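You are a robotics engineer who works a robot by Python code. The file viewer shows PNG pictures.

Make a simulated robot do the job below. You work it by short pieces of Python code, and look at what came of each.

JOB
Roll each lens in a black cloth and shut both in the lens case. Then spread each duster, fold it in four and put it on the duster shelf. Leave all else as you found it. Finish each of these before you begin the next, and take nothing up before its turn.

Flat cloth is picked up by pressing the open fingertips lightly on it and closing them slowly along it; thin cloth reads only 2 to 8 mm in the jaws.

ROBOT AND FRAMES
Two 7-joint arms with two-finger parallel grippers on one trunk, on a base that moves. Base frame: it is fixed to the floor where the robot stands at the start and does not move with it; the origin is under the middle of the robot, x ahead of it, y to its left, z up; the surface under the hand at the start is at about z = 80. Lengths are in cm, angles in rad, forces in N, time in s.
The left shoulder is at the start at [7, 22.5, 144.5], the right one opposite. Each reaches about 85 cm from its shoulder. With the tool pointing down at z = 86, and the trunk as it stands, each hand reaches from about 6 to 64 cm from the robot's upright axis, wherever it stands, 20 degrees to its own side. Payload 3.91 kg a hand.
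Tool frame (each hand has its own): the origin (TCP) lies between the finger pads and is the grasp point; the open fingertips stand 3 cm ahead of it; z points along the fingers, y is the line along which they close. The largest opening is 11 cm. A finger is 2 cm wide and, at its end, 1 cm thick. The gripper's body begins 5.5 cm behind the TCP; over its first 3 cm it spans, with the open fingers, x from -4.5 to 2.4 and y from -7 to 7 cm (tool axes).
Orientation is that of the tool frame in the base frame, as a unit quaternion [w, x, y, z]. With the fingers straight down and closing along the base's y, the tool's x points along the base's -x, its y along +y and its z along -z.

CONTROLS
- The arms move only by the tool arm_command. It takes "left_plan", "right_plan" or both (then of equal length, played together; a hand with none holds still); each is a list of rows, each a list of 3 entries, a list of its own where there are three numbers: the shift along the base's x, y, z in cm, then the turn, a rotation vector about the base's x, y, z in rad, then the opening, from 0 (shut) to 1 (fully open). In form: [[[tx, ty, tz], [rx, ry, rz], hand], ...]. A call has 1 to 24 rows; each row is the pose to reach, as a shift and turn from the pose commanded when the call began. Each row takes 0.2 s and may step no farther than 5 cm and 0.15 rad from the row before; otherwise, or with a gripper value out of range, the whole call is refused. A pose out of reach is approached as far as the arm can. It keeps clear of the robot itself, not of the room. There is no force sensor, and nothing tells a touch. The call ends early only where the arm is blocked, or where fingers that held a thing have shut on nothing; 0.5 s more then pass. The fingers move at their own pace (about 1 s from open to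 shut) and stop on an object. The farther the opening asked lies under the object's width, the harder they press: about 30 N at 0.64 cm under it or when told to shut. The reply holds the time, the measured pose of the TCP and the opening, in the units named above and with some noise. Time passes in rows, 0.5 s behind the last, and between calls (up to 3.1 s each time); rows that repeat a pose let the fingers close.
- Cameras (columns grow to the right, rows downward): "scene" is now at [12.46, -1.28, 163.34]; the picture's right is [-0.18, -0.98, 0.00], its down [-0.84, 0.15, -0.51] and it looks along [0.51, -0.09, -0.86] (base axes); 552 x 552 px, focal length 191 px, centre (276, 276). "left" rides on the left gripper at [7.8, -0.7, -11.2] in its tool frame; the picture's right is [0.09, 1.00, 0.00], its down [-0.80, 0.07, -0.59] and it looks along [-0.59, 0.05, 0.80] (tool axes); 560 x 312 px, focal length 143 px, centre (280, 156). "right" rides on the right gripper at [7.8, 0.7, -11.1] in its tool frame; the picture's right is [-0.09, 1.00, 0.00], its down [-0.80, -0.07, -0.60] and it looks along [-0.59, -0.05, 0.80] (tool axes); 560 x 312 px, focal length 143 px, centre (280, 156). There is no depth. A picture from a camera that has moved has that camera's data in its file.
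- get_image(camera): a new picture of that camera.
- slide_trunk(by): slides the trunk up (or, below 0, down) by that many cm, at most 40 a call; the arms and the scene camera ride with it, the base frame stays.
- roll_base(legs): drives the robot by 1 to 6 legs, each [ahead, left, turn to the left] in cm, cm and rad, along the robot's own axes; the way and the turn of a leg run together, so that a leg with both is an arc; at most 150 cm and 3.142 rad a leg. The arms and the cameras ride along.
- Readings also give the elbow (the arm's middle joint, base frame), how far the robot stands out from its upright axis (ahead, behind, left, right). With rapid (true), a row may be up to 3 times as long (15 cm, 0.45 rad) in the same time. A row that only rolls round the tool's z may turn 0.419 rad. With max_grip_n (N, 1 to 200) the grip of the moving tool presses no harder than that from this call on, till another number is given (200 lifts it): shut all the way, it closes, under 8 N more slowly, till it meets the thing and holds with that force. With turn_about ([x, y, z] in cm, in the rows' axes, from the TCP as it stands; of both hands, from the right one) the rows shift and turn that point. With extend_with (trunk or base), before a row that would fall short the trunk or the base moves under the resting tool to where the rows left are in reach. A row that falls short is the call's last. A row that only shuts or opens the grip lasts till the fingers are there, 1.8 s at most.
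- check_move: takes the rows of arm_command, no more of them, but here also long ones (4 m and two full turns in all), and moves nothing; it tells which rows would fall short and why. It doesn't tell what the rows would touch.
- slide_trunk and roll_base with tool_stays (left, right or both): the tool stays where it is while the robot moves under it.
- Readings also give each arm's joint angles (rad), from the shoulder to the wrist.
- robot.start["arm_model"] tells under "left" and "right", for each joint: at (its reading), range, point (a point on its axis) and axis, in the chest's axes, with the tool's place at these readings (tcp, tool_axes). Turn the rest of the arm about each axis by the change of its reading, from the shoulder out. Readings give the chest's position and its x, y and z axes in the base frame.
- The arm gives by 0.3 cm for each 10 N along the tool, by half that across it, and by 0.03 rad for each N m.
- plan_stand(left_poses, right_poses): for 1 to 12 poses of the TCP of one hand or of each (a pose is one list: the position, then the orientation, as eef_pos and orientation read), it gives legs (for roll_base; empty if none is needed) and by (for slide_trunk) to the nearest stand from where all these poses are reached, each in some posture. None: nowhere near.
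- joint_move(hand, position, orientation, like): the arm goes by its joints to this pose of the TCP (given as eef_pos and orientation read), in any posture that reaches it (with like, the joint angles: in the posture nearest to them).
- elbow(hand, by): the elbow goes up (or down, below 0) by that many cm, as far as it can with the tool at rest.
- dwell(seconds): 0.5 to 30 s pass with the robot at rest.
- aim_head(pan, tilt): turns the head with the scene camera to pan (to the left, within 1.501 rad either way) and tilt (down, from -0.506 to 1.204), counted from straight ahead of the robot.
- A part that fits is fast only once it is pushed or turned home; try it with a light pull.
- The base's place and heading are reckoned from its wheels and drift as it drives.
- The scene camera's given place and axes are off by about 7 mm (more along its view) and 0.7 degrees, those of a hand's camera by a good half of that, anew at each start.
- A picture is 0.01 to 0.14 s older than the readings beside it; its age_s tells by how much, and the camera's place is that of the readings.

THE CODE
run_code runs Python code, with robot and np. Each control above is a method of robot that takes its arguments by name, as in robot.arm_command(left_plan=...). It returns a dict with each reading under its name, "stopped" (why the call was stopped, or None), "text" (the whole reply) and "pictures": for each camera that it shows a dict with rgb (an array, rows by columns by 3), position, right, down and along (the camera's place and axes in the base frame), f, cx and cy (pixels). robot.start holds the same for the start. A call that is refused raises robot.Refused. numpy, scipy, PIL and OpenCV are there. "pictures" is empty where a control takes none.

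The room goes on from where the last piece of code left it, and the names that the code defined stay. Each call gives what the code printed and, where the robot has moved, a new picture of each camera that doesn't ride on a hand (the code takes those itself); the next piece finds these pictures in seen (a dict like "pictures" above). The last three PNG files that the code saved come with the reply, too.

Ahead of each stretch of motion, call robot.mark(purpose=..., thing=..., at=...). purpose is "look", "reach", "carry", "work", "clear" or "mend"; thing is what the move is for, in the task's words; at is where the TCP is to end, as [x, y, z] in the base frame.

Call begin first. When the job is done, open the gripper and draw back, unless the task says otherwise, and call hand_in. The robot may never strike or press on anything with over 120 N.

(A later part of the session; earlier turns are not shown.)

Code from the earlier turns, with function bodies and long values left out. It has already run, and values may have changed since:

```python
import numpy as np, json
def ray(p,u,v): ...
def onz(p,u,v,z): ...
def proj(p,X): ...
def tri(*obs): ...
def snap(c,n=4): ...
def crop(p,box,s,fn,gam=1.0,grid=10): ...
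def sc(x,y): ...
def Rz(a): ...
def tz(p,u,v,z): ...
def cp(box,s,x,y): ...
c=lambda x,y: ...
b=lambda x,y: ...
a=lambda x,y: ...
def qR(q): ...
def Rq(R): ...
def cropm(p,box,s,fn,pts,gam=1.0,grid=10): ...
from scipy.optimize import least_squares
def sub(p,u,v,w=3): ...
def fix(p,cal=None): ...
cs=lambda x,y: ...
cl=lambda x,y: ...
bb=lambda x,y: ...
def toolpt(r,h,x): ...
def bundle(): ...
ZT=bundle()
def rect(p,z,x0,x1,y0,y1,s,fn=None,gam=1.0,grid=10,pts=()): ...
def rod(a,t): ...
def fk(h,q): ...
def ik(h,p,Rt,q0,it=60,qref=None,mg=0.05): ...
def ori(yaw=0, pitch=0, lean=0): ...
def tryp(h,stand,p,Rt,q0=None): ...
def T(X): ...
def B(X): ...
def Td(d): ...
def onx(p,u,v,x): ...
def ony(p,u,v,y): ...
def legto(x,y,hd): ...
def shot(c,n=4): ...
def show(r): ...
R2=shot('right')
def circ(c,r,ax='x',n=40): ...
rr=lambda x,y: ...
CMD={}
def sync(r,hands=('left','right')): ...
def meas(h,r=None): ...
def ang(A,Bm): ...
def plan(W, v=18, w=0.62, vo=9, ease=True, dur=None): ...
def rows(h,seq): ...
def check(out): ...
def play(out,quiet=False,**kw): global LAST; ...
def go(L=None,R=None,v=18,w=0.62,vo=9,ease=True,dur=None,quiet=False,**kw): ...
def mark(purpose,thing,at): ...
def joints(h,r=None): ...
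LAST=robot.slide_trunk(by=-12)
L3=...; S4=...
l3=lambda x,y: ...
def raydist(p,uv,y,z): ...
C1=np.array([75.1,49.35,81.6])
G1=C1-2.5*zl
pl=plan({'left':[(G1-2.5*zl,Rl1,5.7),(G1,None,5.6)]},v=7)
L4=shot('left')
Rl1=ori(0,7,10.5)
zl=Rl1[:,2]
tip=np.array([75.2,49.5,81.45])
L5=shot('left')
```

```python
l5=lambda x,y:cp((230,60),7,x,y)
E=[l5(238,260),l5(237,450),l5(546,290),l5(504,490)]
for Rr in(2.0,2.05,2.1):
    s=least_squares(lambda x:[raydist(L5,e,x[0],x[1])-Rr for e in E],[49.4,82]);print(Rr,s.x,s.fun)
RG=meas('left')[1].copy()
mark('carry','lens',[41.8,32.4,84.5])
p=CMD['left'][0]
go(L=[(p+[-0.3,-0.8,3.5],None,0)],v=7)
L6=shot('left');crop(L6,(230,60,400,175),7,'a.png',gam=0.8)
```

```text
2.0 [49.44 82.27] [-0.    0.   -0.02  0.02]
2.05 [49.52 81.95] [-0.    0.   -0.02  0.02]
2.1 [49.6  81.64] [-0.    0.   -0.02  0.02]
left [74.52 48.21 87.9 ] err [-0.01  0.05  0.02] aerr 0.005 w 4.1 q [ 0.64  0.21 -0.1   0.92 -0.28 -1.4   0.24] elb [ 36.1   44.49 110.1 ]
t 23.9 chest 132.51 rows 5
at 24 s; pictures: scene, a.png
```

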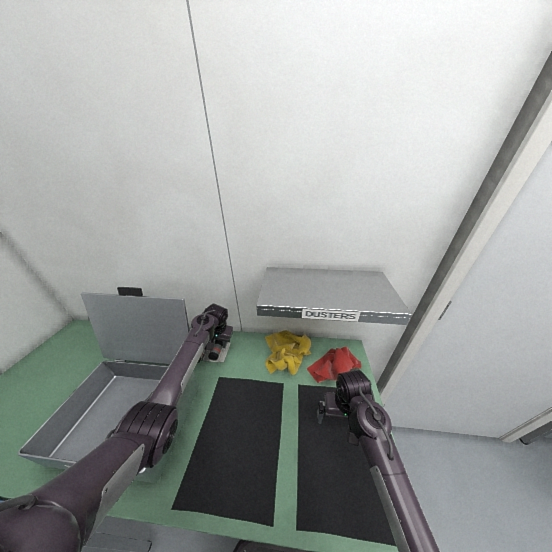

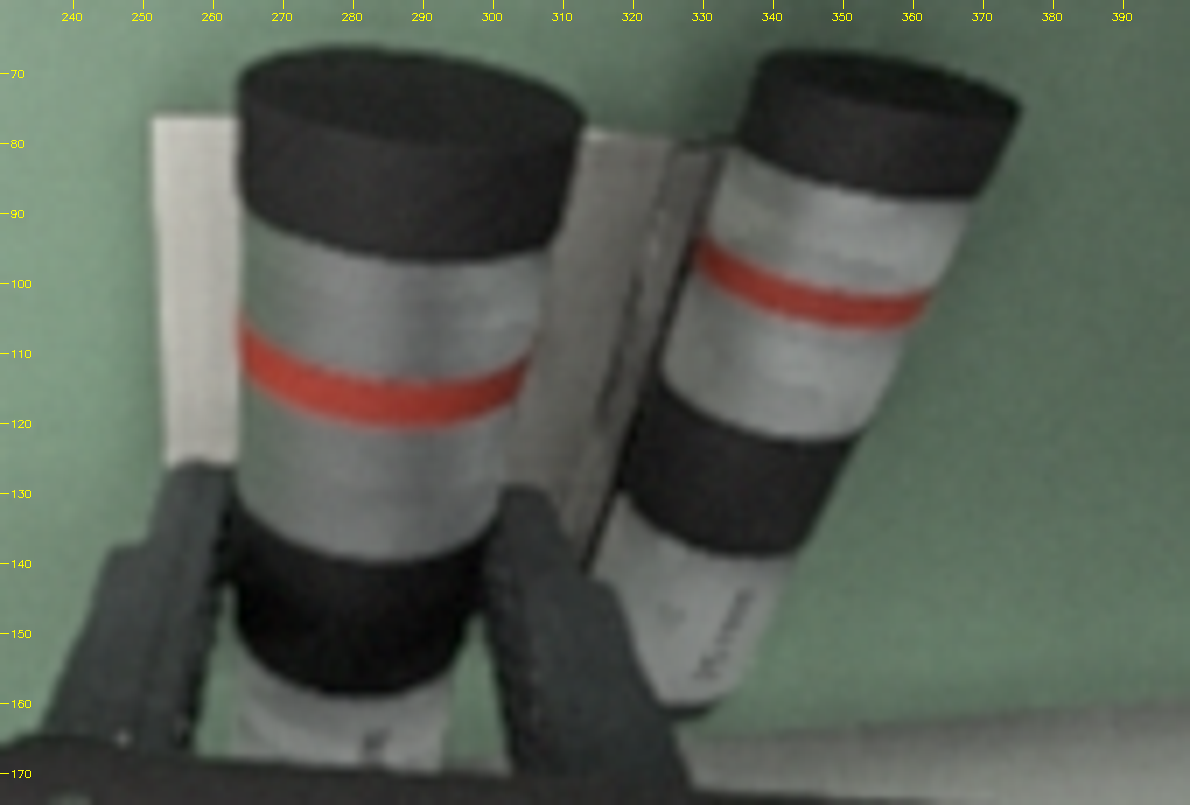

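```python
Rp=ori(-90,0,-7);zp=Rp[:,2];print(zp,Rp@RG.T@[1,0,0])
Cp=np.array([42.0,32.4,82.4])
pl=plan({'left':[((68,41,90),ori(-15,6,6),0),((53,35,89.5),ori(-65,3,-4),0),(Cp-2.76*zp+[0.5,0,2],Rp,0),(Cp-2.76*zp,Rp,0)]},v=[16,18,16,6])
t=check(pl);print(t)
if 'every' in t:
    play(pl)
    L7=shot('left');S5=shot('scene')
    crop(L7,(0,0,560,200),2.2,'a.png',gam=0.7,grid=20)
    rect(S5,ZT,25,70,10,60,20,'b.png',gam=0.7,grid=5)
```

```text
[ 0.   -0.12 -0.99] [ 0. -1. -0.]
every row is in reach
left [41.92 32.84 85.13] err [-0.08  0.1  -0.01] aerr 0.001 w 4.1 q [-0.46 -0.14  0.    2.06 -0.17 -1.6  -1.47] elb [  5.7   34.17 105.  ]
t 29.1 chest 132.51 rows 18
at 29 s; pictures: scene, a.png, b.png
```

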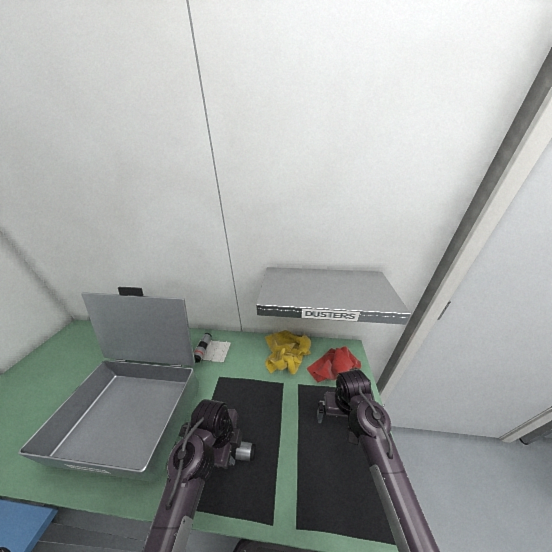

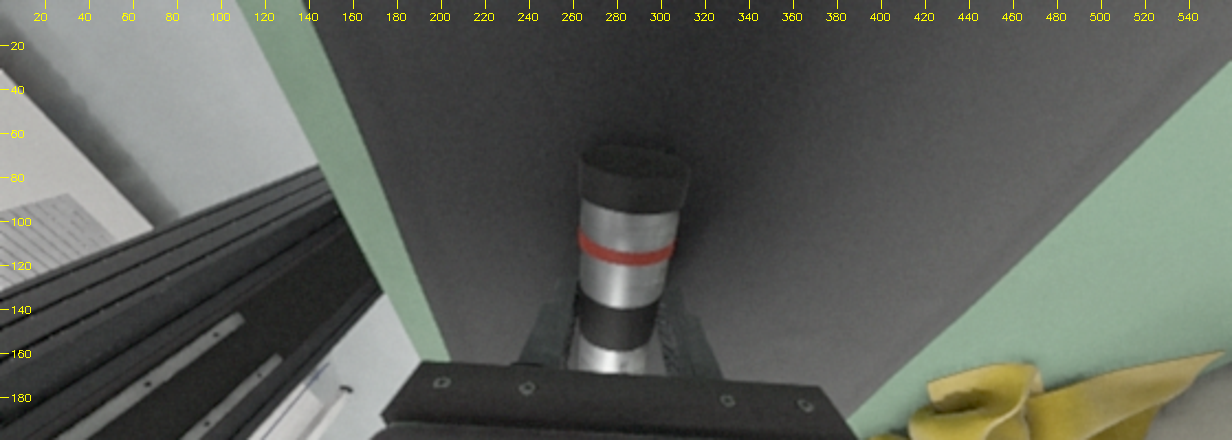

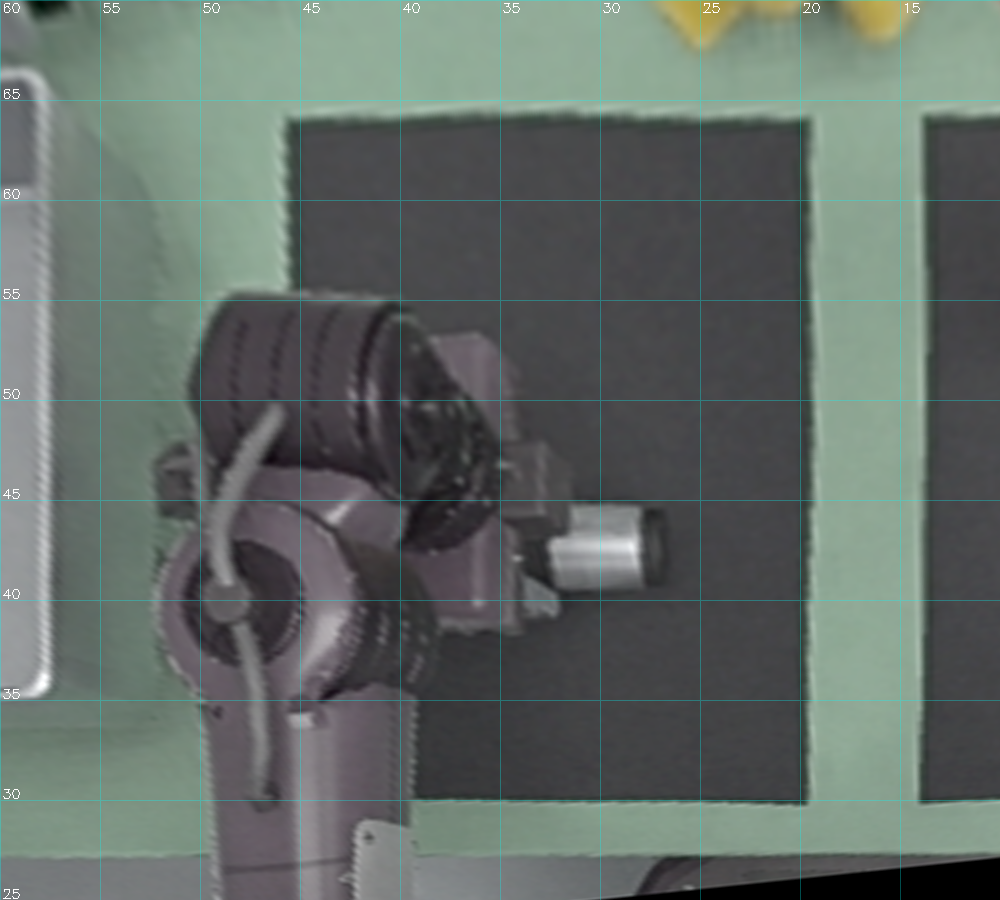

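```python
def edge(p,u0,u1,v):
    g=p['rgb'][v,u0:u1,1].astype(float);d=np.abs(np.diff(g));i=d.argmax();s=slice(max(i-2,0),i+3)
    return u0+1+(d[s]*np.arange(len(d))[s]).sum()/d[s].sum(),v+.5
for z in(79.5,79.8,80.1):
    print(z,tz(L7,*edge(L7,150,175,60),z),tz(L7,*edge(L7,180,200,120),z),tz(L7,*edge(L7,500,540,60),z),tz(L7,*edge(L7,440,470,120),z))
p=CMD['left'][0]
go(L=[(p+[0,0,-0.75],None,0)],dur=[0.6],ease=False)
```

```text
79.5 [29.93 38.35 79.5 ] [29.88 31.81 79.5 ] [64.32 41.28 79.5 ] [64.52 34.92 79.5 ]
79.8 [30.13 38.42 79.8 ] [30.08 32.   79.8 ] [63.89 41.3  79.8 ] [64.09 35.06 79.8 ]
80.1 [30.34 38.49 80.1 ] [30.29 32.19 80.1 ] [63.47 41.31 80.1 ] [63.66 35.19 80.1 ]
left [41.97 32.8  84.43] err [-0.03  0.06  0.04] aerr 0.001 w 4.1 q [-0.45 -0.14  0.    2.04 -0.17 -1.58 -1.46] elb [  5.79  34.22 105.  ]
t 30.1 chest 132.51 rows 3
at 30 s; pictures: scene
```

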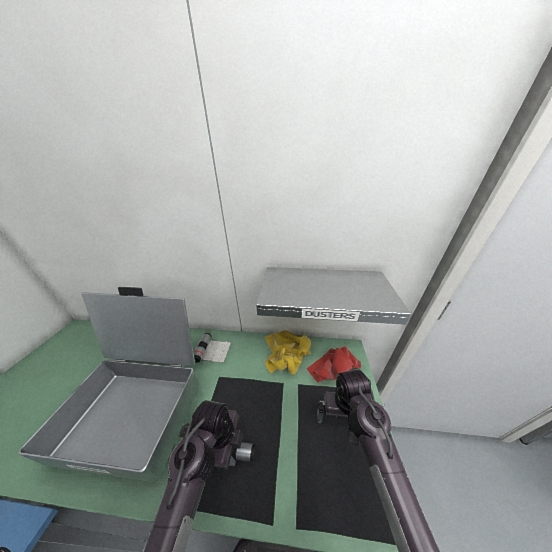

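```python
ZC=79.65
RL=ori(-90);RR=ori(90)
mark('clear','lens',[41,34,89.5])
go(L=[(None,None,6.0)],dur=[0.2],ease=False,quiet=True)
L8=shot('left',2)
yc=32.5
pl=plan({'left':[((42,33.3,89),None,6.0),((35,39,88.5),RL,3.6),((32.1,yc+7.5,84.2),RL,2.9)],
         'right':[((49,3,88.5),ori(20),9),((36,19,88.5),ori(75),4.2),((32.1,yc-7.5,84.2),RR,2.9)]},v=[10,18,10])
t=check(pl);print(t)
crop(L8,(130,0,430,200),4,'a.png',gam=0.7,grid=20)
```

```text
right hand would fall short: row 3, 4, 5, 6, 7, 8, 9, 10, 11, 12, 13, 14, 15, 16, 17 (row 3: the arm would meet the robot's body; short by 1.4 cm and 0.122 rad; another posture of the arm reaches the last pose; with extend_with the robot looks for a place from which the rows are in reach)
at 31 s; pictures: scene, a.png
```

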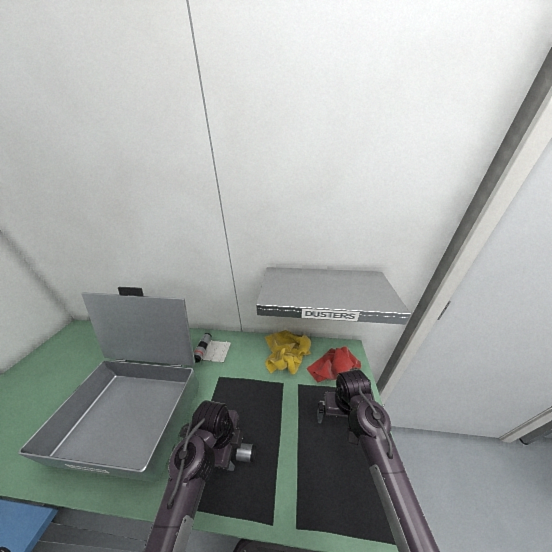

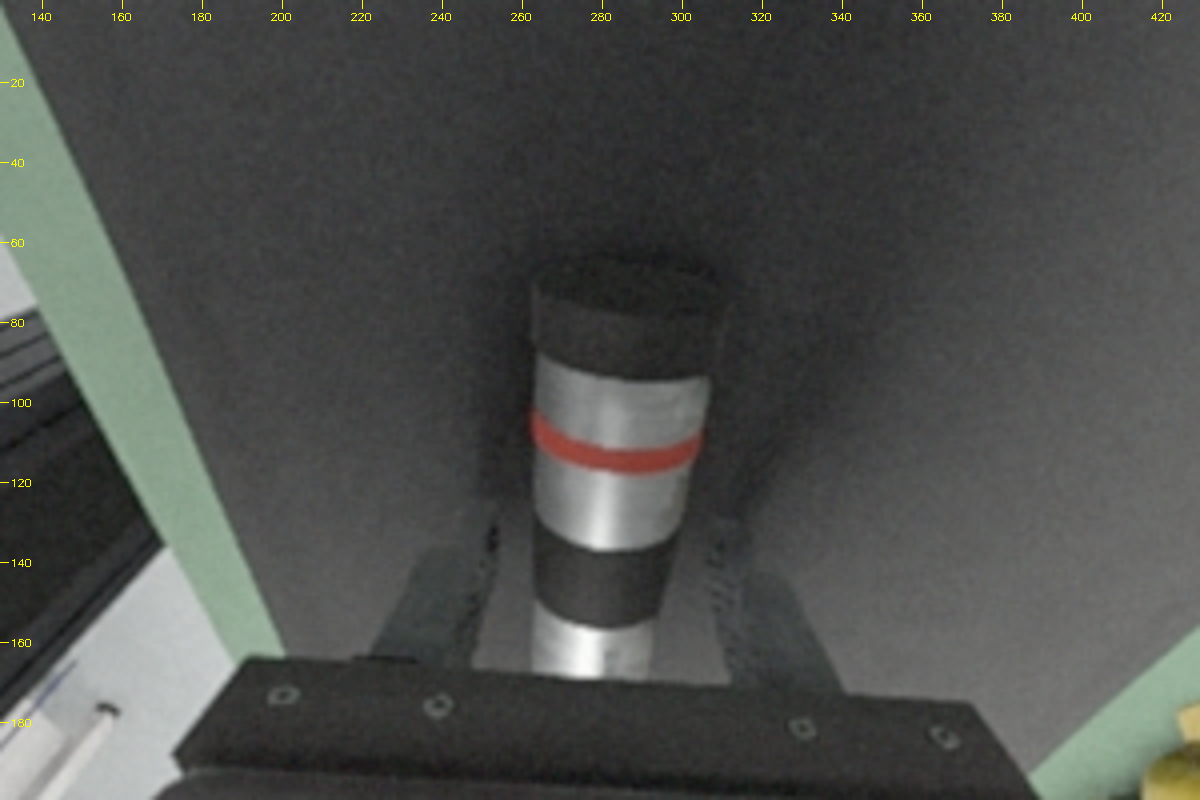

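```python
def raydisty(p,uv,x,z):
    o,d=ray(p,*uv);o=T(o);d=Td(d);n=np.cross(d,[0,1,0]);n/=np.linalg.norm(n);return abs((np.array([x,0,z])-o)@n)
E=[l3(537,360),l3(534,510),l3(710,385),l3(684,520)]
for Rr in(2.0,2.05,2.1):
    s=least_squares(lambda x:[raydisty(L8,e,x[0],x[1])-Rr for e in E],[42,82]);print(Rr,s.x,s.fun)
WL=[((42,33.3,89),None,6.0),((35,39,88),RL,3.6),((32.1,yc+7.5,84.2),RL,2.9)]
WR=[((47,4,86.3),ori(25),9),((35,19,85.5),ori(78),4.2),((32.1,yc-7.5,84.2),RR,2.9)]
pl=plan({'left':WL,'right':WR},v=[10,18,10]);print(check(pl))
for pt in(0,-15):
  pl2=plan({'left':WL+[((35,yc+7.5,88),),((41,yc+7.5,89),),((46,yc+7.5,85.5),ori(-90,pt))],'right':WR+[((35,yc-7.5,88),),((41,yc-7.5,89),),((46,yc-7.5,85.5),ori(90,pt))]});print(check(pl2))
```

```text
2.0 [42.02 81.73] [-0.03  0.03 -0.04  0.04]
2.05 [42.04 81.39] [-0.03  0.03 -0.04  0.04]
2.1 [42.06 81.06] [-0.03  0.03 -0.04  0.04]
right hand would fall short: row 4, 5, 6, 7, 8, 9, 10, 11, 12, 13, 14, 15, 16, 17 (row 4: the arm would meet the robot's body; short by 1.6 cm and 0.122 rad; another posture of the arm reaches the last pose; with extend_with the robot looks for a place from which the rows are in reach)
right hand would fall short: row 4, 5, 6, 7, 8, 9, 10, 11, 12, 13, 14, 15, 16, 17, 18, 19, 20 (row 4: the arm would meet the robot's body; short by 1.6 cm and 0.105 rad; another posture of the arm reaches the last pose; with extend_with the robot looks for a place from which the rows are in reach)
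right hand would fall short: row 4, 5, 6, 7, 8, 9, 10, 11, 12, 13, 14, 15, 16, 17, 18, 19, 20 (row 4: the arm would meet the robot's body; short by 1.7 cm and 0.122 rad; another posture of the arm reaches the last pose; with extend_with the robot looks for a place from which the rows are in reach)
at 31 s; pictures: scene
```

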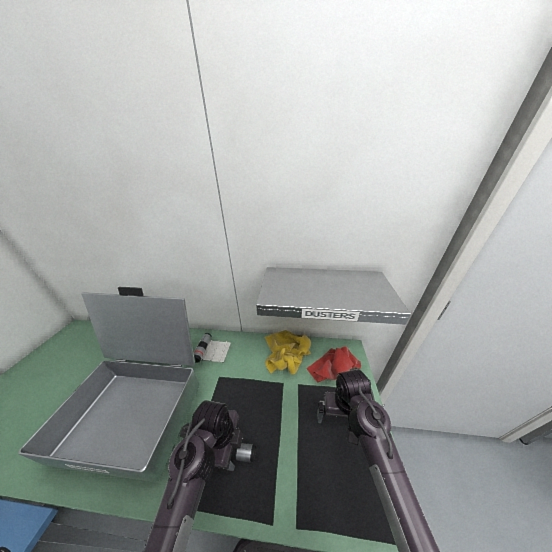

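```python
for WR in([((49,4,86.3),ori(15,15),9),((37,19,85.5),ori(75,12),4.2),((32.1,yc-7.5,84.2),RR,2.9)],
          [((48,3,86),ori(20,20),9),((36,17,85.5),ori(80,15),4.2),((32.1,yc-7.5,84.2),RR,2.9)],
          [((47,1,85),ori(30,10),9),((35,14,85),ori(85,5),4.2),((32.1,yc-7.5,84.2),RR,2.9)]):
    pl=plan({'left':WL,'right':WR},v=[10,18,10]);print(check(pl))
    pl2=plan({'left':WL+[((35,yc+7.5,88),),((41,yc+7.5,89),),((46,yc+7.5,85.5),ori(-90,0))],'right':WR+[((35,yc-7.5,88),),((41,yc-7.5,89),),((46,yc-7.5,85.5),ori(90,0))]});print('   ',check(pl2))
```

```text
every row is in reach
    every row is in reach
every row is in reach
    every row is in reach
every row is in reach
    every row is in reach
at 31 s; pictures: scene
```

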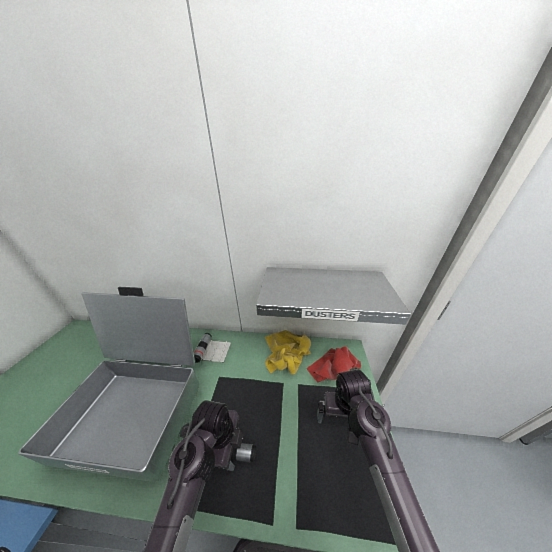

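```python
WR=[((48,3,86),ori(20,12),9),((35,17,85.5),ori(80,8),4.2),((32.1,yc-7.5,83.6),RR,2.9)]
WL[-1]=((32.1,yc+7.5,83.6),RL,2.9)
pl=plan({'left':WL,'right':WR},v=[10,18,10]);t=check(pl);print(t)
def views(gam=0.6,box=(120,0,440,190),s=3.5,rb=(25,70,10,60),rs=20,z=None):
    global VL,VR,VS
    VL=shot('left',3);VR=shot('right',3);VS=shot('scene',4)
    crop(VL,box,s,'a.png',gam=gam,grid=20);crop(VR,box,s,'b.png',gam=gam,grid=20)
    rect(VS,z or ZT,*rb,rs,'c.png',gam=gam,grid=5)
if 'every' in t:
    mark('reach','black cloth',(32.1,40,82.5))
    play(pl);views()
```

```text
every row is in reach
left [32.07 40.13 83.63] err [-0.03  0.13  0.03] aerr 0.003 w 2.94 q [-0.8  -0.08  0.11  2.22 -0.14 -1.42 -1.57] elb [ -3.02  36.26 110.2 ]
right [32.1  25.05 83.59] err [ 0.    0.05 -0.01] aerr 0.005 w 2.91 q [-0.07  0.06 -0.99  1.72 -0.5  -1.63 -0.07] elb [ 16.03  -6.61 102.5 ]
t 35.7 chest 132.5 rows 19
at 36 s; pictures: scene, a.png, b.png, c.png
```

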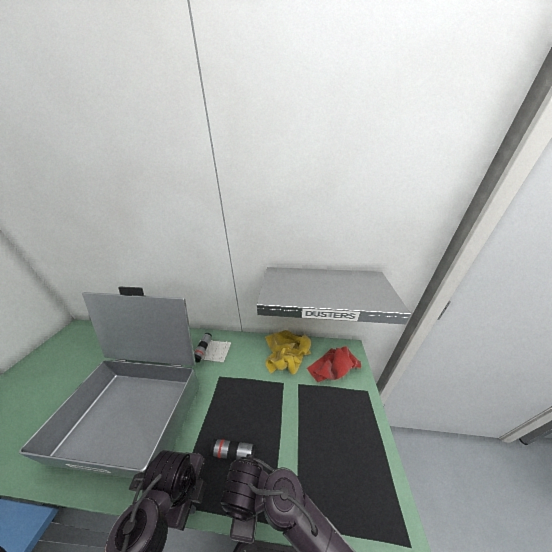

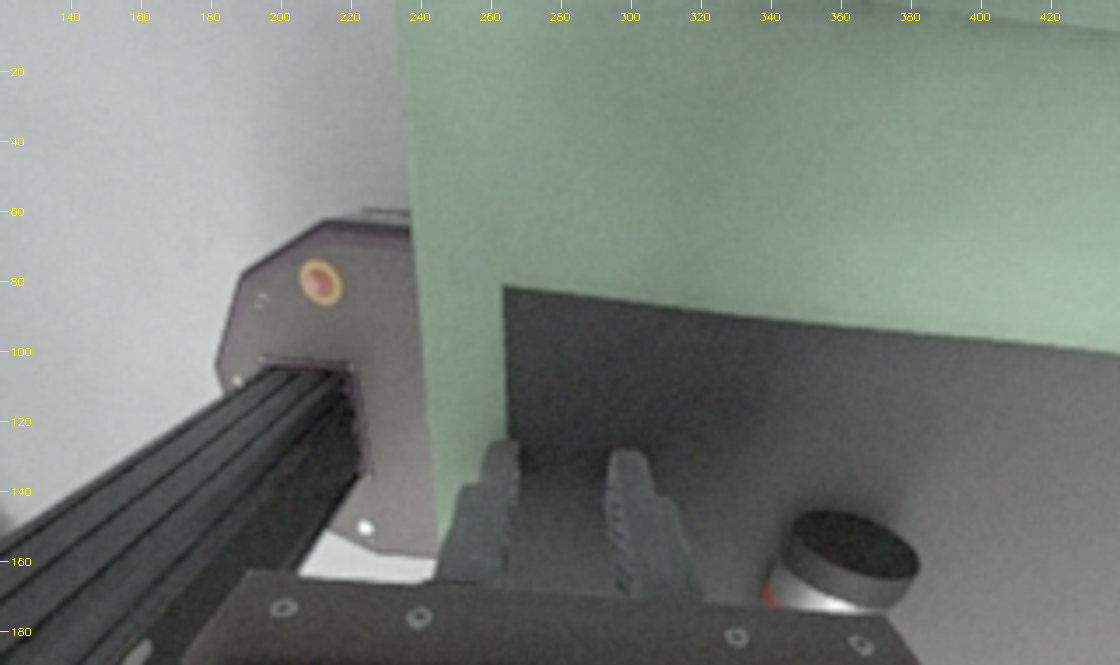

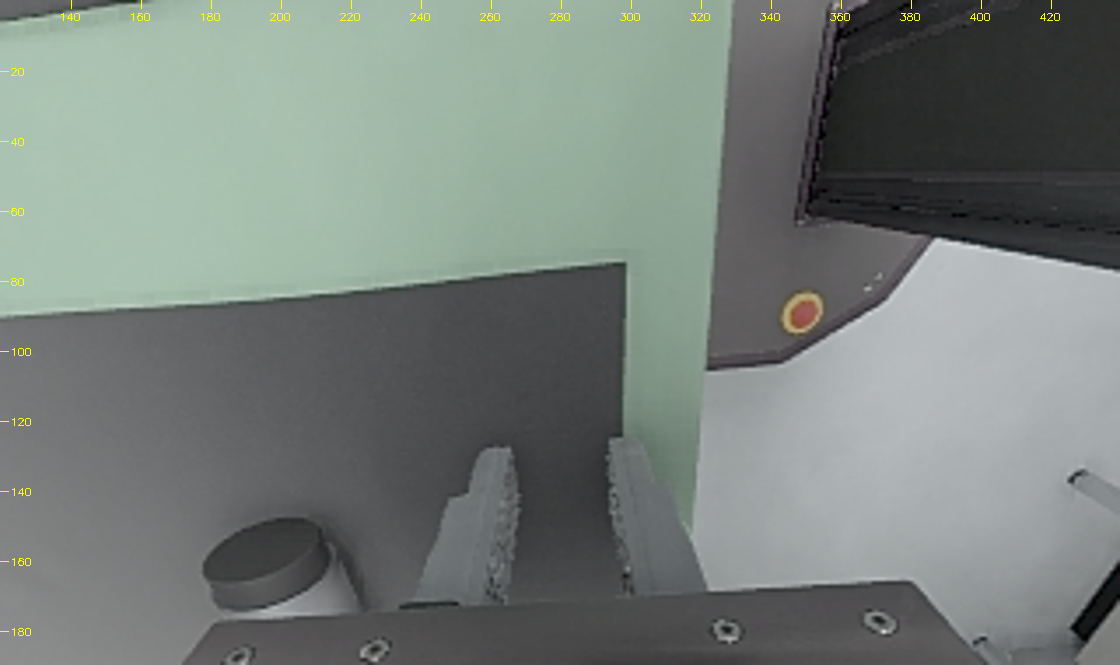

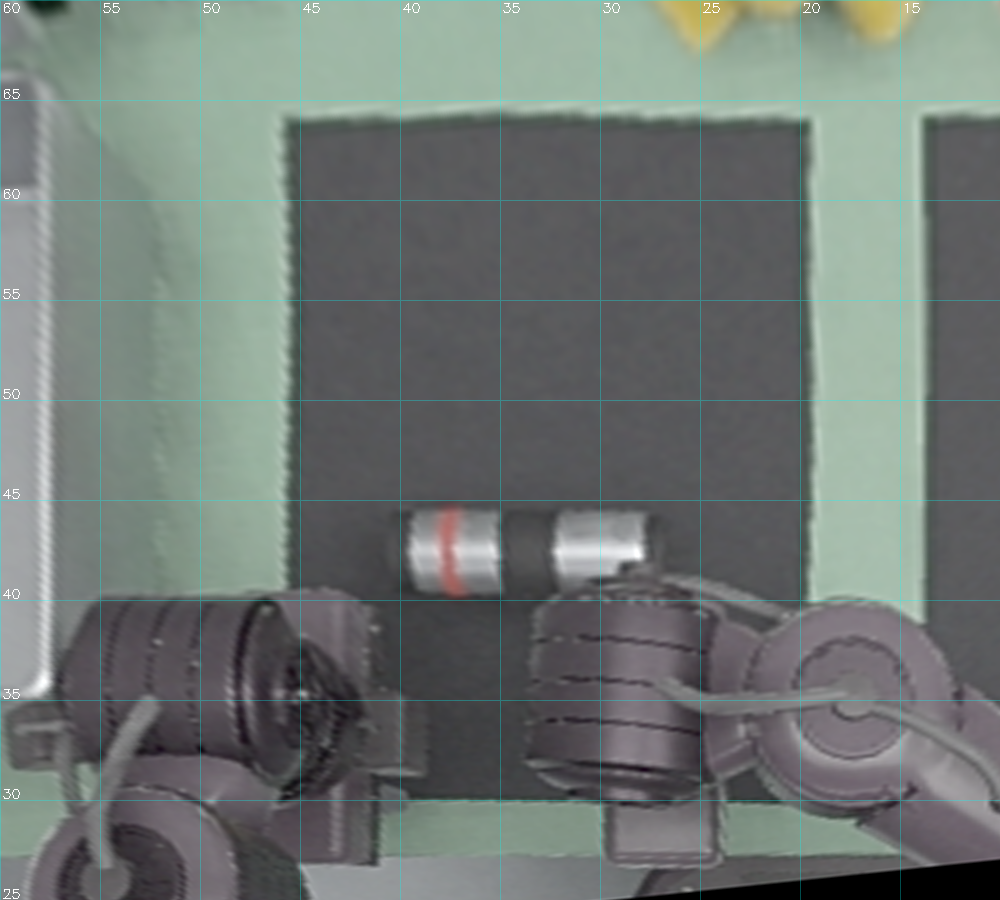

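```python
go(L=[((32.3,yc+7.4,82.3),)],R=[((32.3,yc-7.5,82.3),)],dur=[0.8],ease=False)
```

```text
left [32.2  40.06 83.13] err [-0.1   0.16  0.83] aerr 0.004 w 2.98 q [-0.78 -0.06  0.1   2.19 -0.14 -1.41 -1.55] elb [ -2.65  36.66 109.9 ]
right [32.12 24.99 83.11] err [-0.18 -0.01  0.81] aerr 0.005 w 2.91 q [-0.07  0.06 -0.99  1.7  -0.5  -1.61 -0.07] elb [ 16.26  -6.61 102.5 ]
t 36.7 chest 132.58 rows 4
at 37 s; pictures: scene
```

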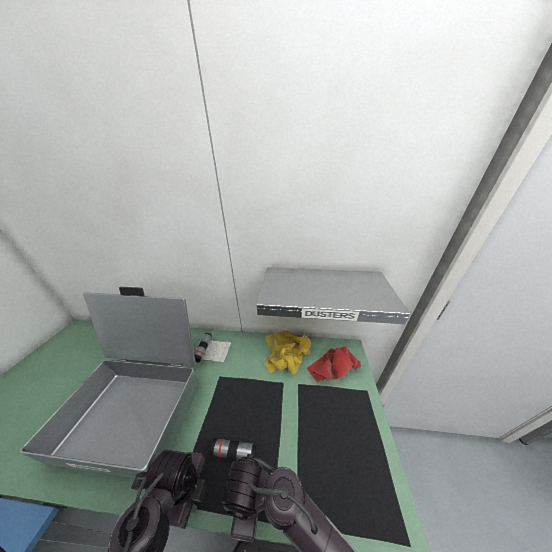

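```python
ZT=80.0
mark('work','black cloth',(33.5,40,82.95))
go(L=[((32.25,yc+7.4,82.95),)],R=[((32.2,yc-7.5,82.95),)],dur=[0.4],ease=False)
pl=plan({'left':[((33.5,yc+7.4,82.95),None,0),(None,None,0)],'right':[((33.45,yc-7.5,82.95),None,0),(None,None,0)]},dur=[1.6,0.6],ease=False)
play(pl,max_grip_n=30);views()
```

```text
left [32.22 40.06 83.14] err [-0.03  0.16  0.19] aerr 0.006 w 2.98 q [-0.79 -0.07  0.1   2.2  -0.14 -1.41 -1.55] elb [ -2.74  36.61 109.9 ]
right [32.11 24.99 83.12] err [-0.09 -0.01  0.17] aerr 0.006 w 2.88 q [-0.07  0.06 -0.99  1.71 -0.5  -1.62 -0.07] elb [ 16.17  -6.65 102.4 ]
t 37.4 chest 132.45 rows 2
left [33.48 40.   83.15] err [-0.02  0.1   0.2 ] aerr 0.006 w 0.22 q [-0.74 -0.05  0.09  2.18 -0.14 -1.43 -1.55] elb [ -1.79  36.95 109.1 ]
right [33.4  25.04 83.13] err [-0.05  0.04  0.18] aerr 0.003 w 0.22 q [-0.05  0.04 -0.98  1.68 -0.5  -1.62 -0.09] elb [ 16.72  -6.17 102.5 ]
t 40.5 chest 132.51 rows 11
at 41 s; pictures: scene, a.png, b.png, c.png
```

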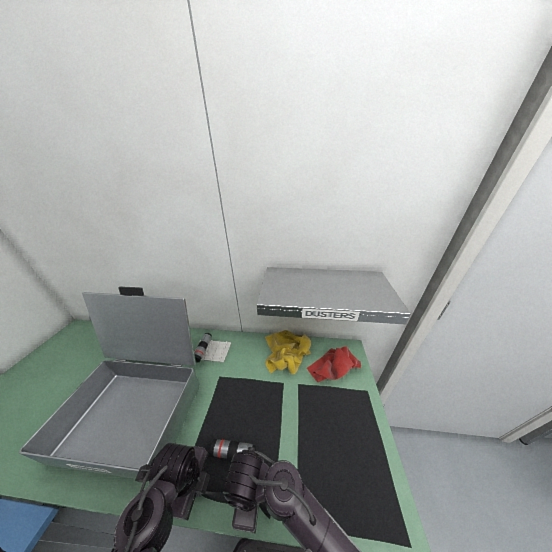

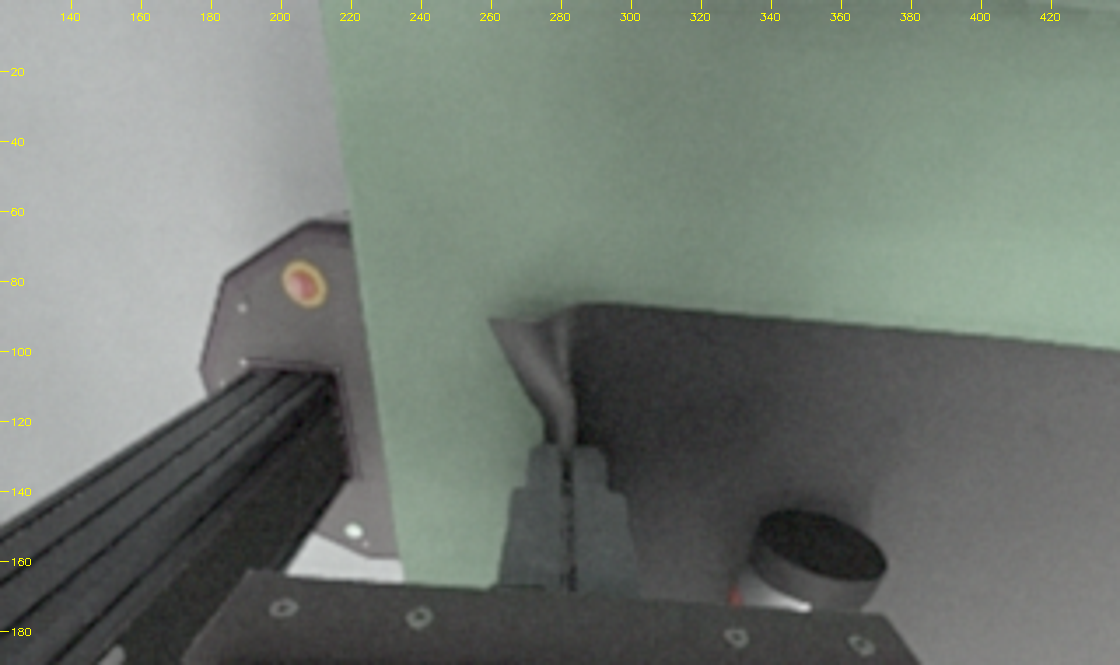

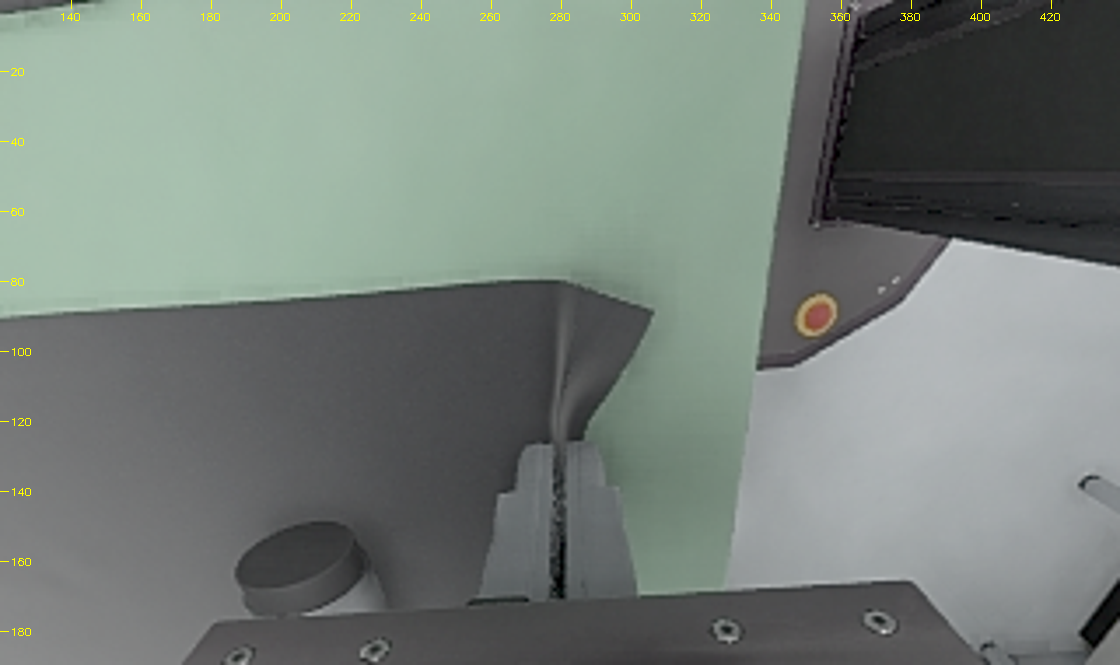

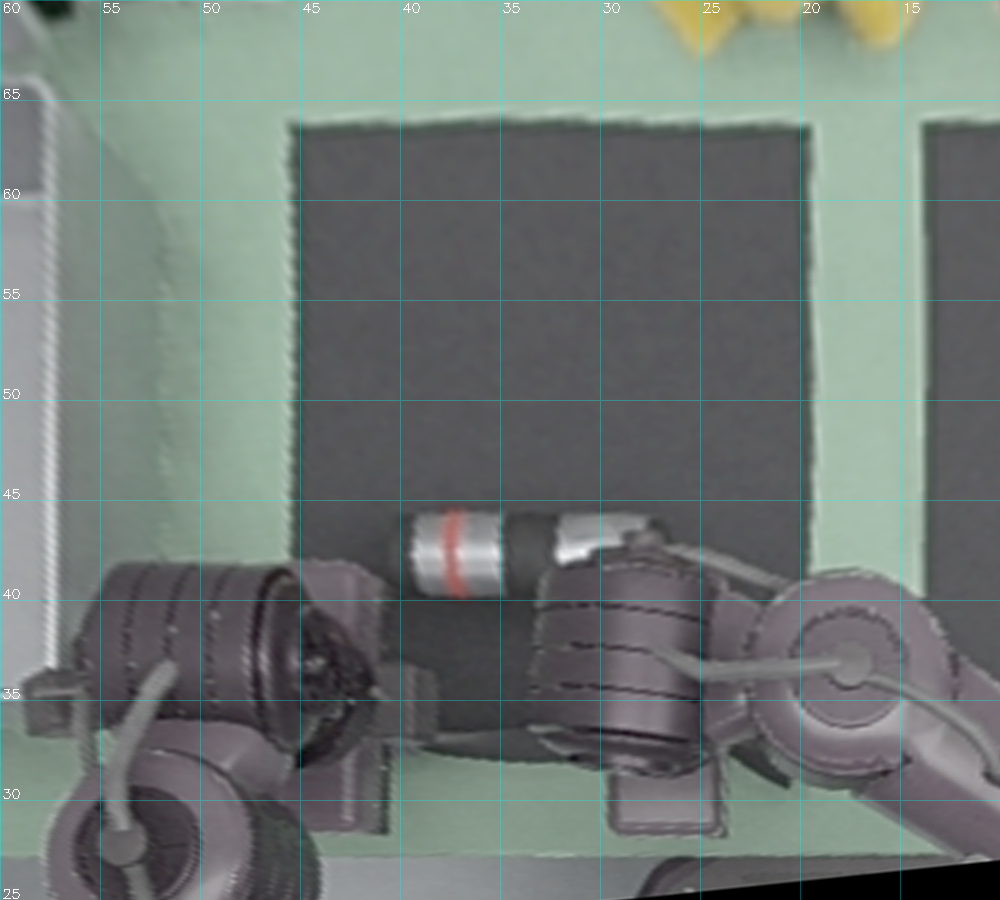

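```python
def tipwp(x,z,y,yaw,pt,o=None):
    Rm=ori(yaw,pt);return (np.array([x,y,z])-3*Rm[:,2],Rm,o)
arc=[(34.2,82.7,0),(36.3,85.2,0),(39.9,86.7,0),(43.0,86.0,-3),(45.2,84.9,-6),(45.9,83.6,-8)]
pl=plan({'left':[tipwp(x,z,yc+7.4,-90,pt) for x,z,pt in arc],'right':[tipwp(x,z,yc-7.5,90,pt) for x,z,pt in arc]},v=[7,7,7,6,4,4])
t=check(pl);print(t)
if 'every' in t:
    mark('work','black cloth',(46.3,40,86.6))
    play(pl);views()
```

```text
right hand would fall short: row 14, 15, 16, 17, 18 (row 14: the arm would meet the robot's body; short by 0.6 cm and 0.017 rad; another posture of the arm reaches the last pose; with extend_with the robot looks for a place from which the rows are in reach)
at 41 s; pictures: scene
```

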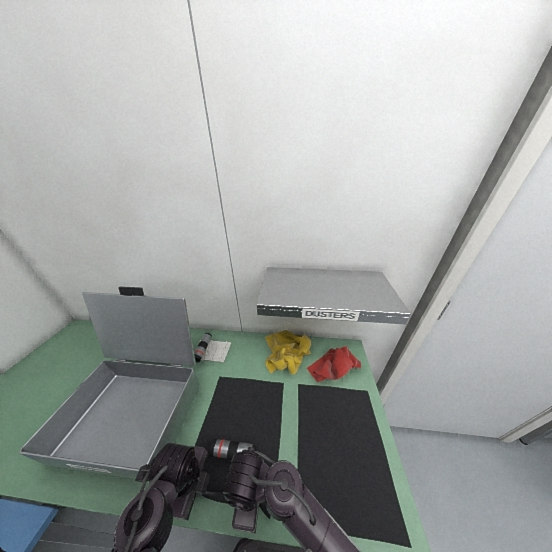

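```python
def tipwp(x,z,y,yaw,pt,o=None,ln=0):
    Rm=ori(yaw,pt,ln);return (np.array([x,y,z])-3*Rm[:,2],Rm,o)
lns=[2,6,9,10,10,10]
pl=plan({'left':[tipwp(x,z,yc+7.4,-90,pt) for x,z,pt in arc],'right':[tipwp(x,z,yc-7.5,90,pt,None,ln) for (x,z,pt),ln in zip(arc,lns)]},v=[7,7,7,6,4,4])
t=check(pl);print(t)
if 'every' in t:
    mark('work','black cloth',(46.3,40,86.6))
    play(pl);views()
```

```text
right hand would fall short: row 13, 14, 15, 16, 17, 18 (row 13: the arm would meet the robot's body; short by 0.8 cm and 0.017 rad; another posture of the arm reaches the last pose; with extend_with the robot looks for a place from which the rows are in reach)
at 41 s; pictures: scene
```

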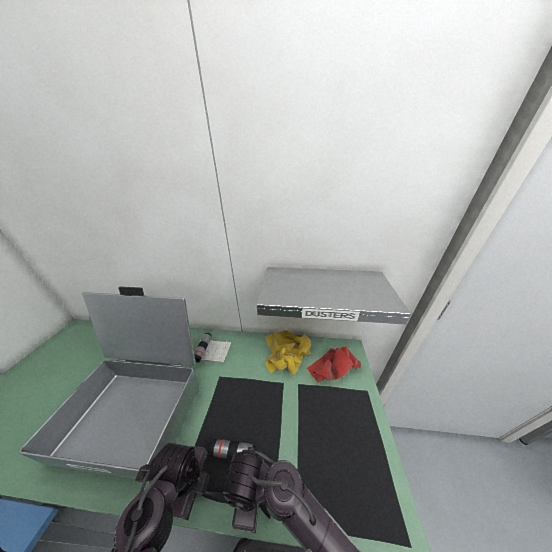

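```python
for pts,lns in(([0]*6,[0]*6),([0,0,3,5,5,5],[0]*6),([0]*6,[0,0,-3,-5,-5,-5]),([0,0,0,-2,-4,-5],[0,0,0,0,0,0]),([0]*6,[2,6,9,10,10,10])):
    pl=plan({'left':[tipwp(x,z,yc+7.4,-90,pt) for (x,z,_),pt in zip(arc,pts)],'right':[tipwp(x,z,yc-7.5,90,pt,None,ln) for (x,z,_),pt,ln in zip(arc,pts,lns)]},v=[7,7,7,6,4,4])
    print(check(pl))
```

```text
every row is in reach
every row is in reach
every row is in reach
right hand would fall short: row 14, 15, 16, 17 (row 14: the arm would meet the robot's body; short by 0.7 cm and 0.017 rad; another posture of the arm reaches the last pose; with extend_with the robot looks for a place from which the rows are in reach)
right hand would fall short: row 16, 17 (row 16: the arm would meet the robot's body; short by 0.6 cm and 0.0 rad; another posture of the arm reaches the last pose; with extend_with the robot looks for a place from which the rows are in reach)
at 41 s; pictures: scene
```

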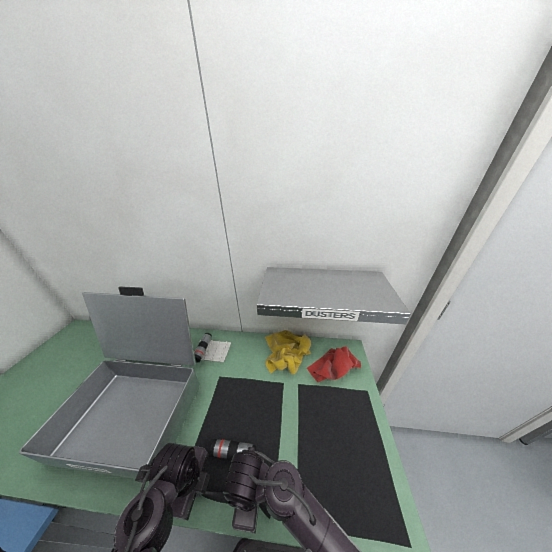

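```python
pts=[0,0,1,2,3,3]
pl=plan({'left':[tipwp(x,z,yc+7.4,-90,0) for (x,z,_),pt in zip(arc,pts)],'right':[tipwp(x,z,yc-7.5,90,pt) for (x,z,_),pt in zip(arc,pts)]},v=[7,7,7,6,4,4])
t=check(pl);print(t)
if 'every' in t:
    mark('work','black cloth',(45.9,40,86.6))
    play(pl);views()
```

```text
every row is in reach
left [45.91 40.05 86.66] err [0.01 0.15 0.06] aerr 0.005 w 0.22 q [-0.31 -0.04  0.09  2.   -0.14 -1.69 -1.54] elb [  9.89  37.25 103.3 ]
right [45.71 25.   86.63] err [-0.04  0.    0.03] aerr 0.000 w 0.22 q [ 0.11 -0.07 -0.85  1.58 -0.1  -1.67 -0.61] elb [ 21.67  -2.85 103.  ]
t 45.0 chest 132.46 rows 17
at 45 s; pictures: scene, a.png, b.png, c.png
```

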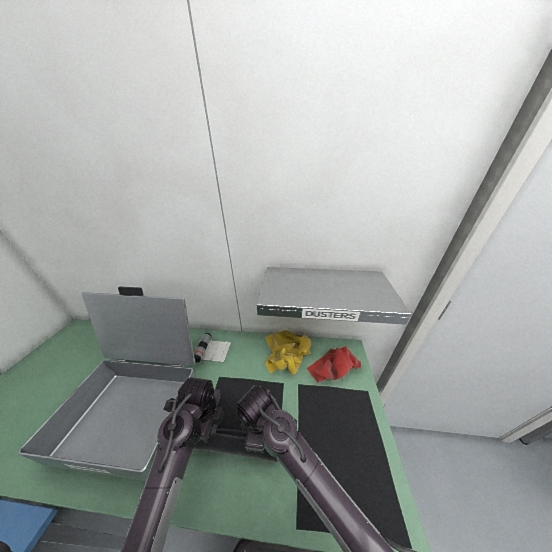

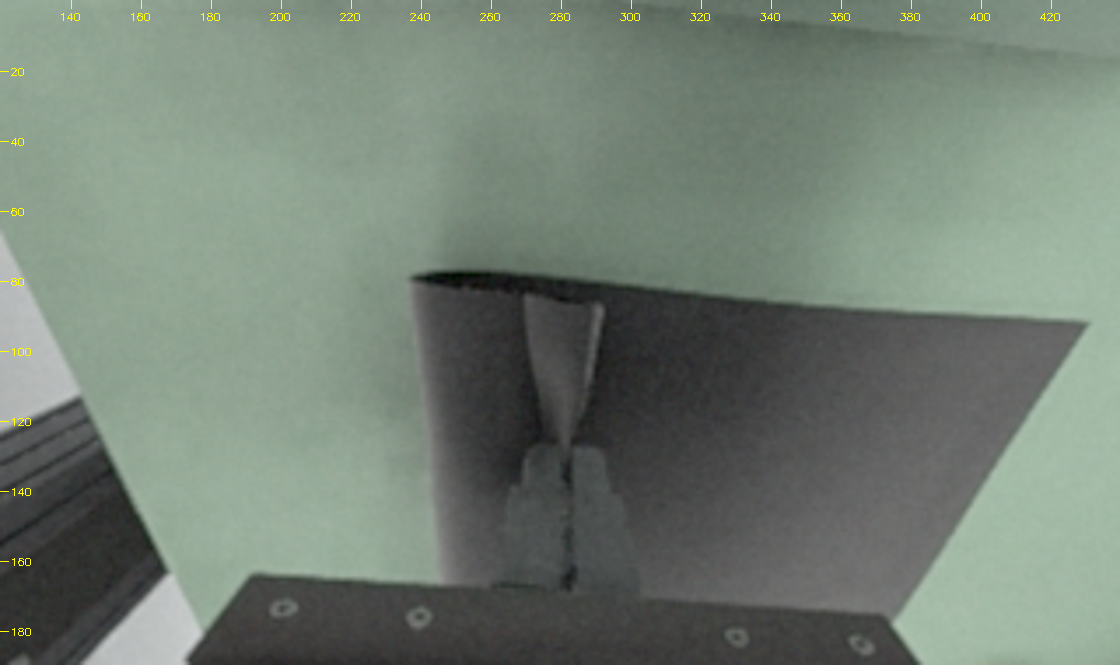

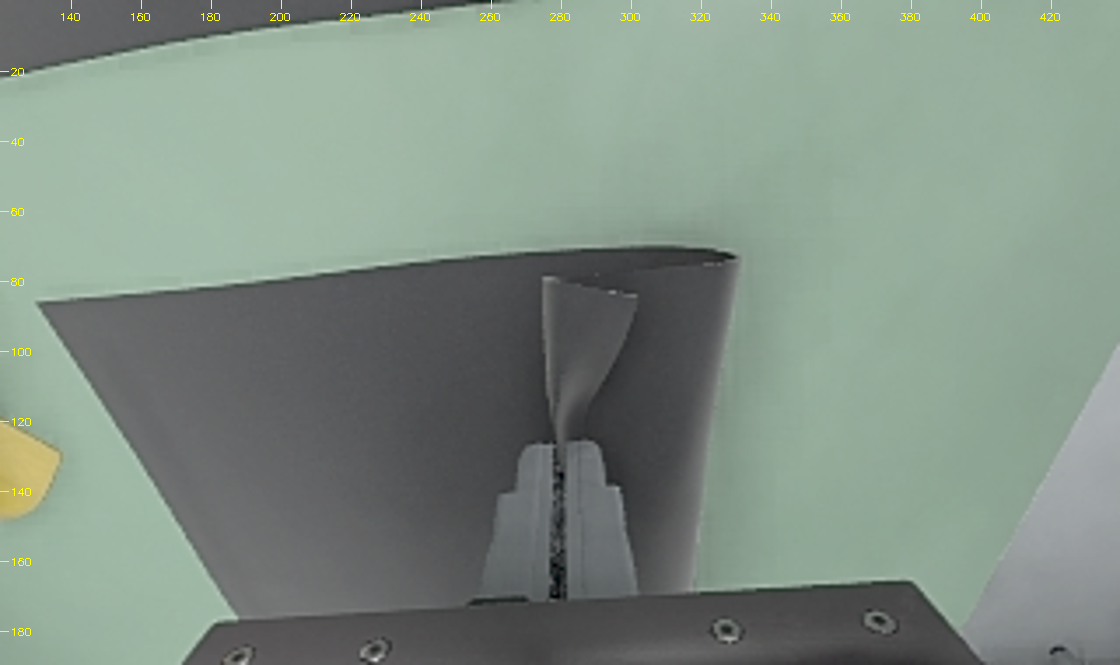

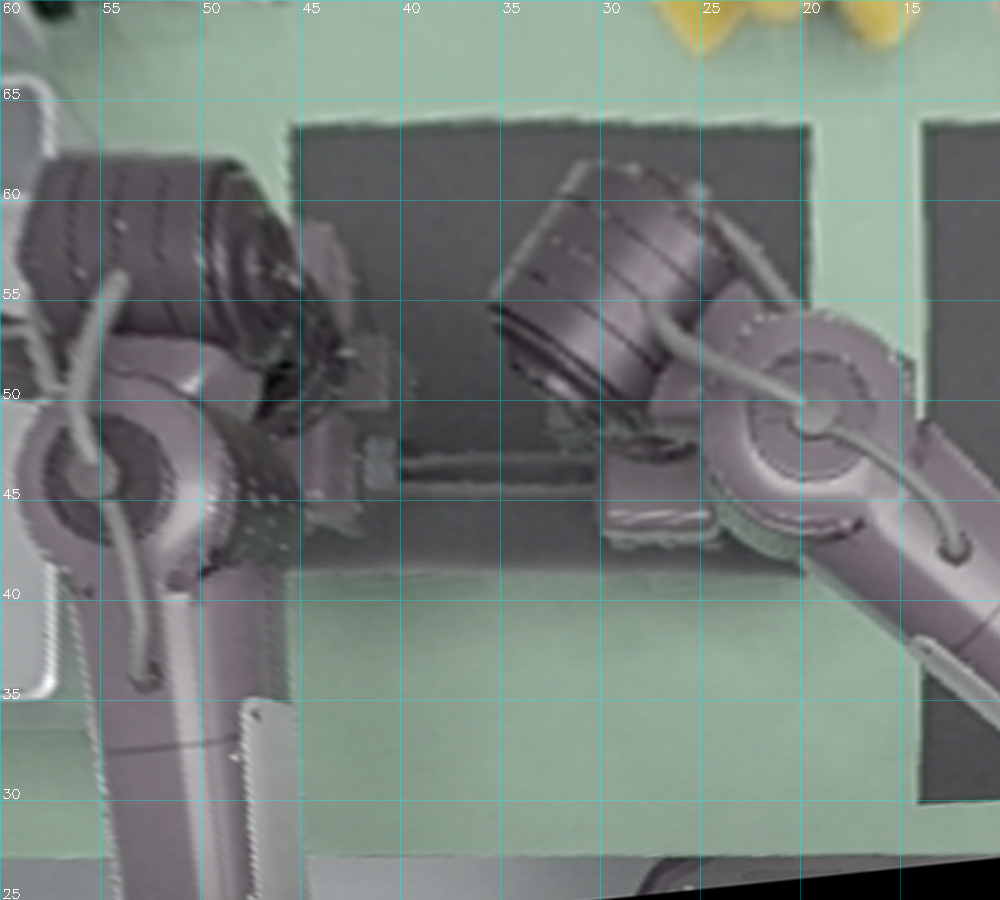

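```python
arc2=[(46.2,82.7,4,0),(46.2,82.7,4,0.8),(48.0,82.7,8,4.0),(48.6,83.3,9,4.0),(48.6,86.0,9,4.0)]
pl=plan({'left':[tipwp(x,z,yc+7.4,-90,0,o) for x,z,pt,o in arc2],'right':[tipwp(x,z,yc-7.5,90,pt,o) for x,z,pt,o in arc2]},dur=[0.4,0.4,0.8,0.4,0.6],ease=False)
t=check(pl);print(t)
if 'every' in t:
    mark('clear','black cloth',(48.6,40,89))
    play(pl);views()
```

```text
every row is in reach
left [48.57 40.04 89.  ] err [-0.03  0.14 -0.  ] aerr 0.003 w 4.03 q [-0.21 -0.05  0.1   1.99 -0.14 -1.78 -1.54] elb [ 12.84  37.09 102.7 ]
right [48.05 25.01 89.01] err [-0.08  0.01  0.05] aerr 0.005 w 4.03 q [ 0.17 -0.04 -0.9   1.62 -0.09 -1.66 -0.58] elb [ 23.57  -3.84 103.2 ]
t 48.1 chest 132.46 rows 13
at 48 s; pictures: scene, a.png, b.png, c.png
```

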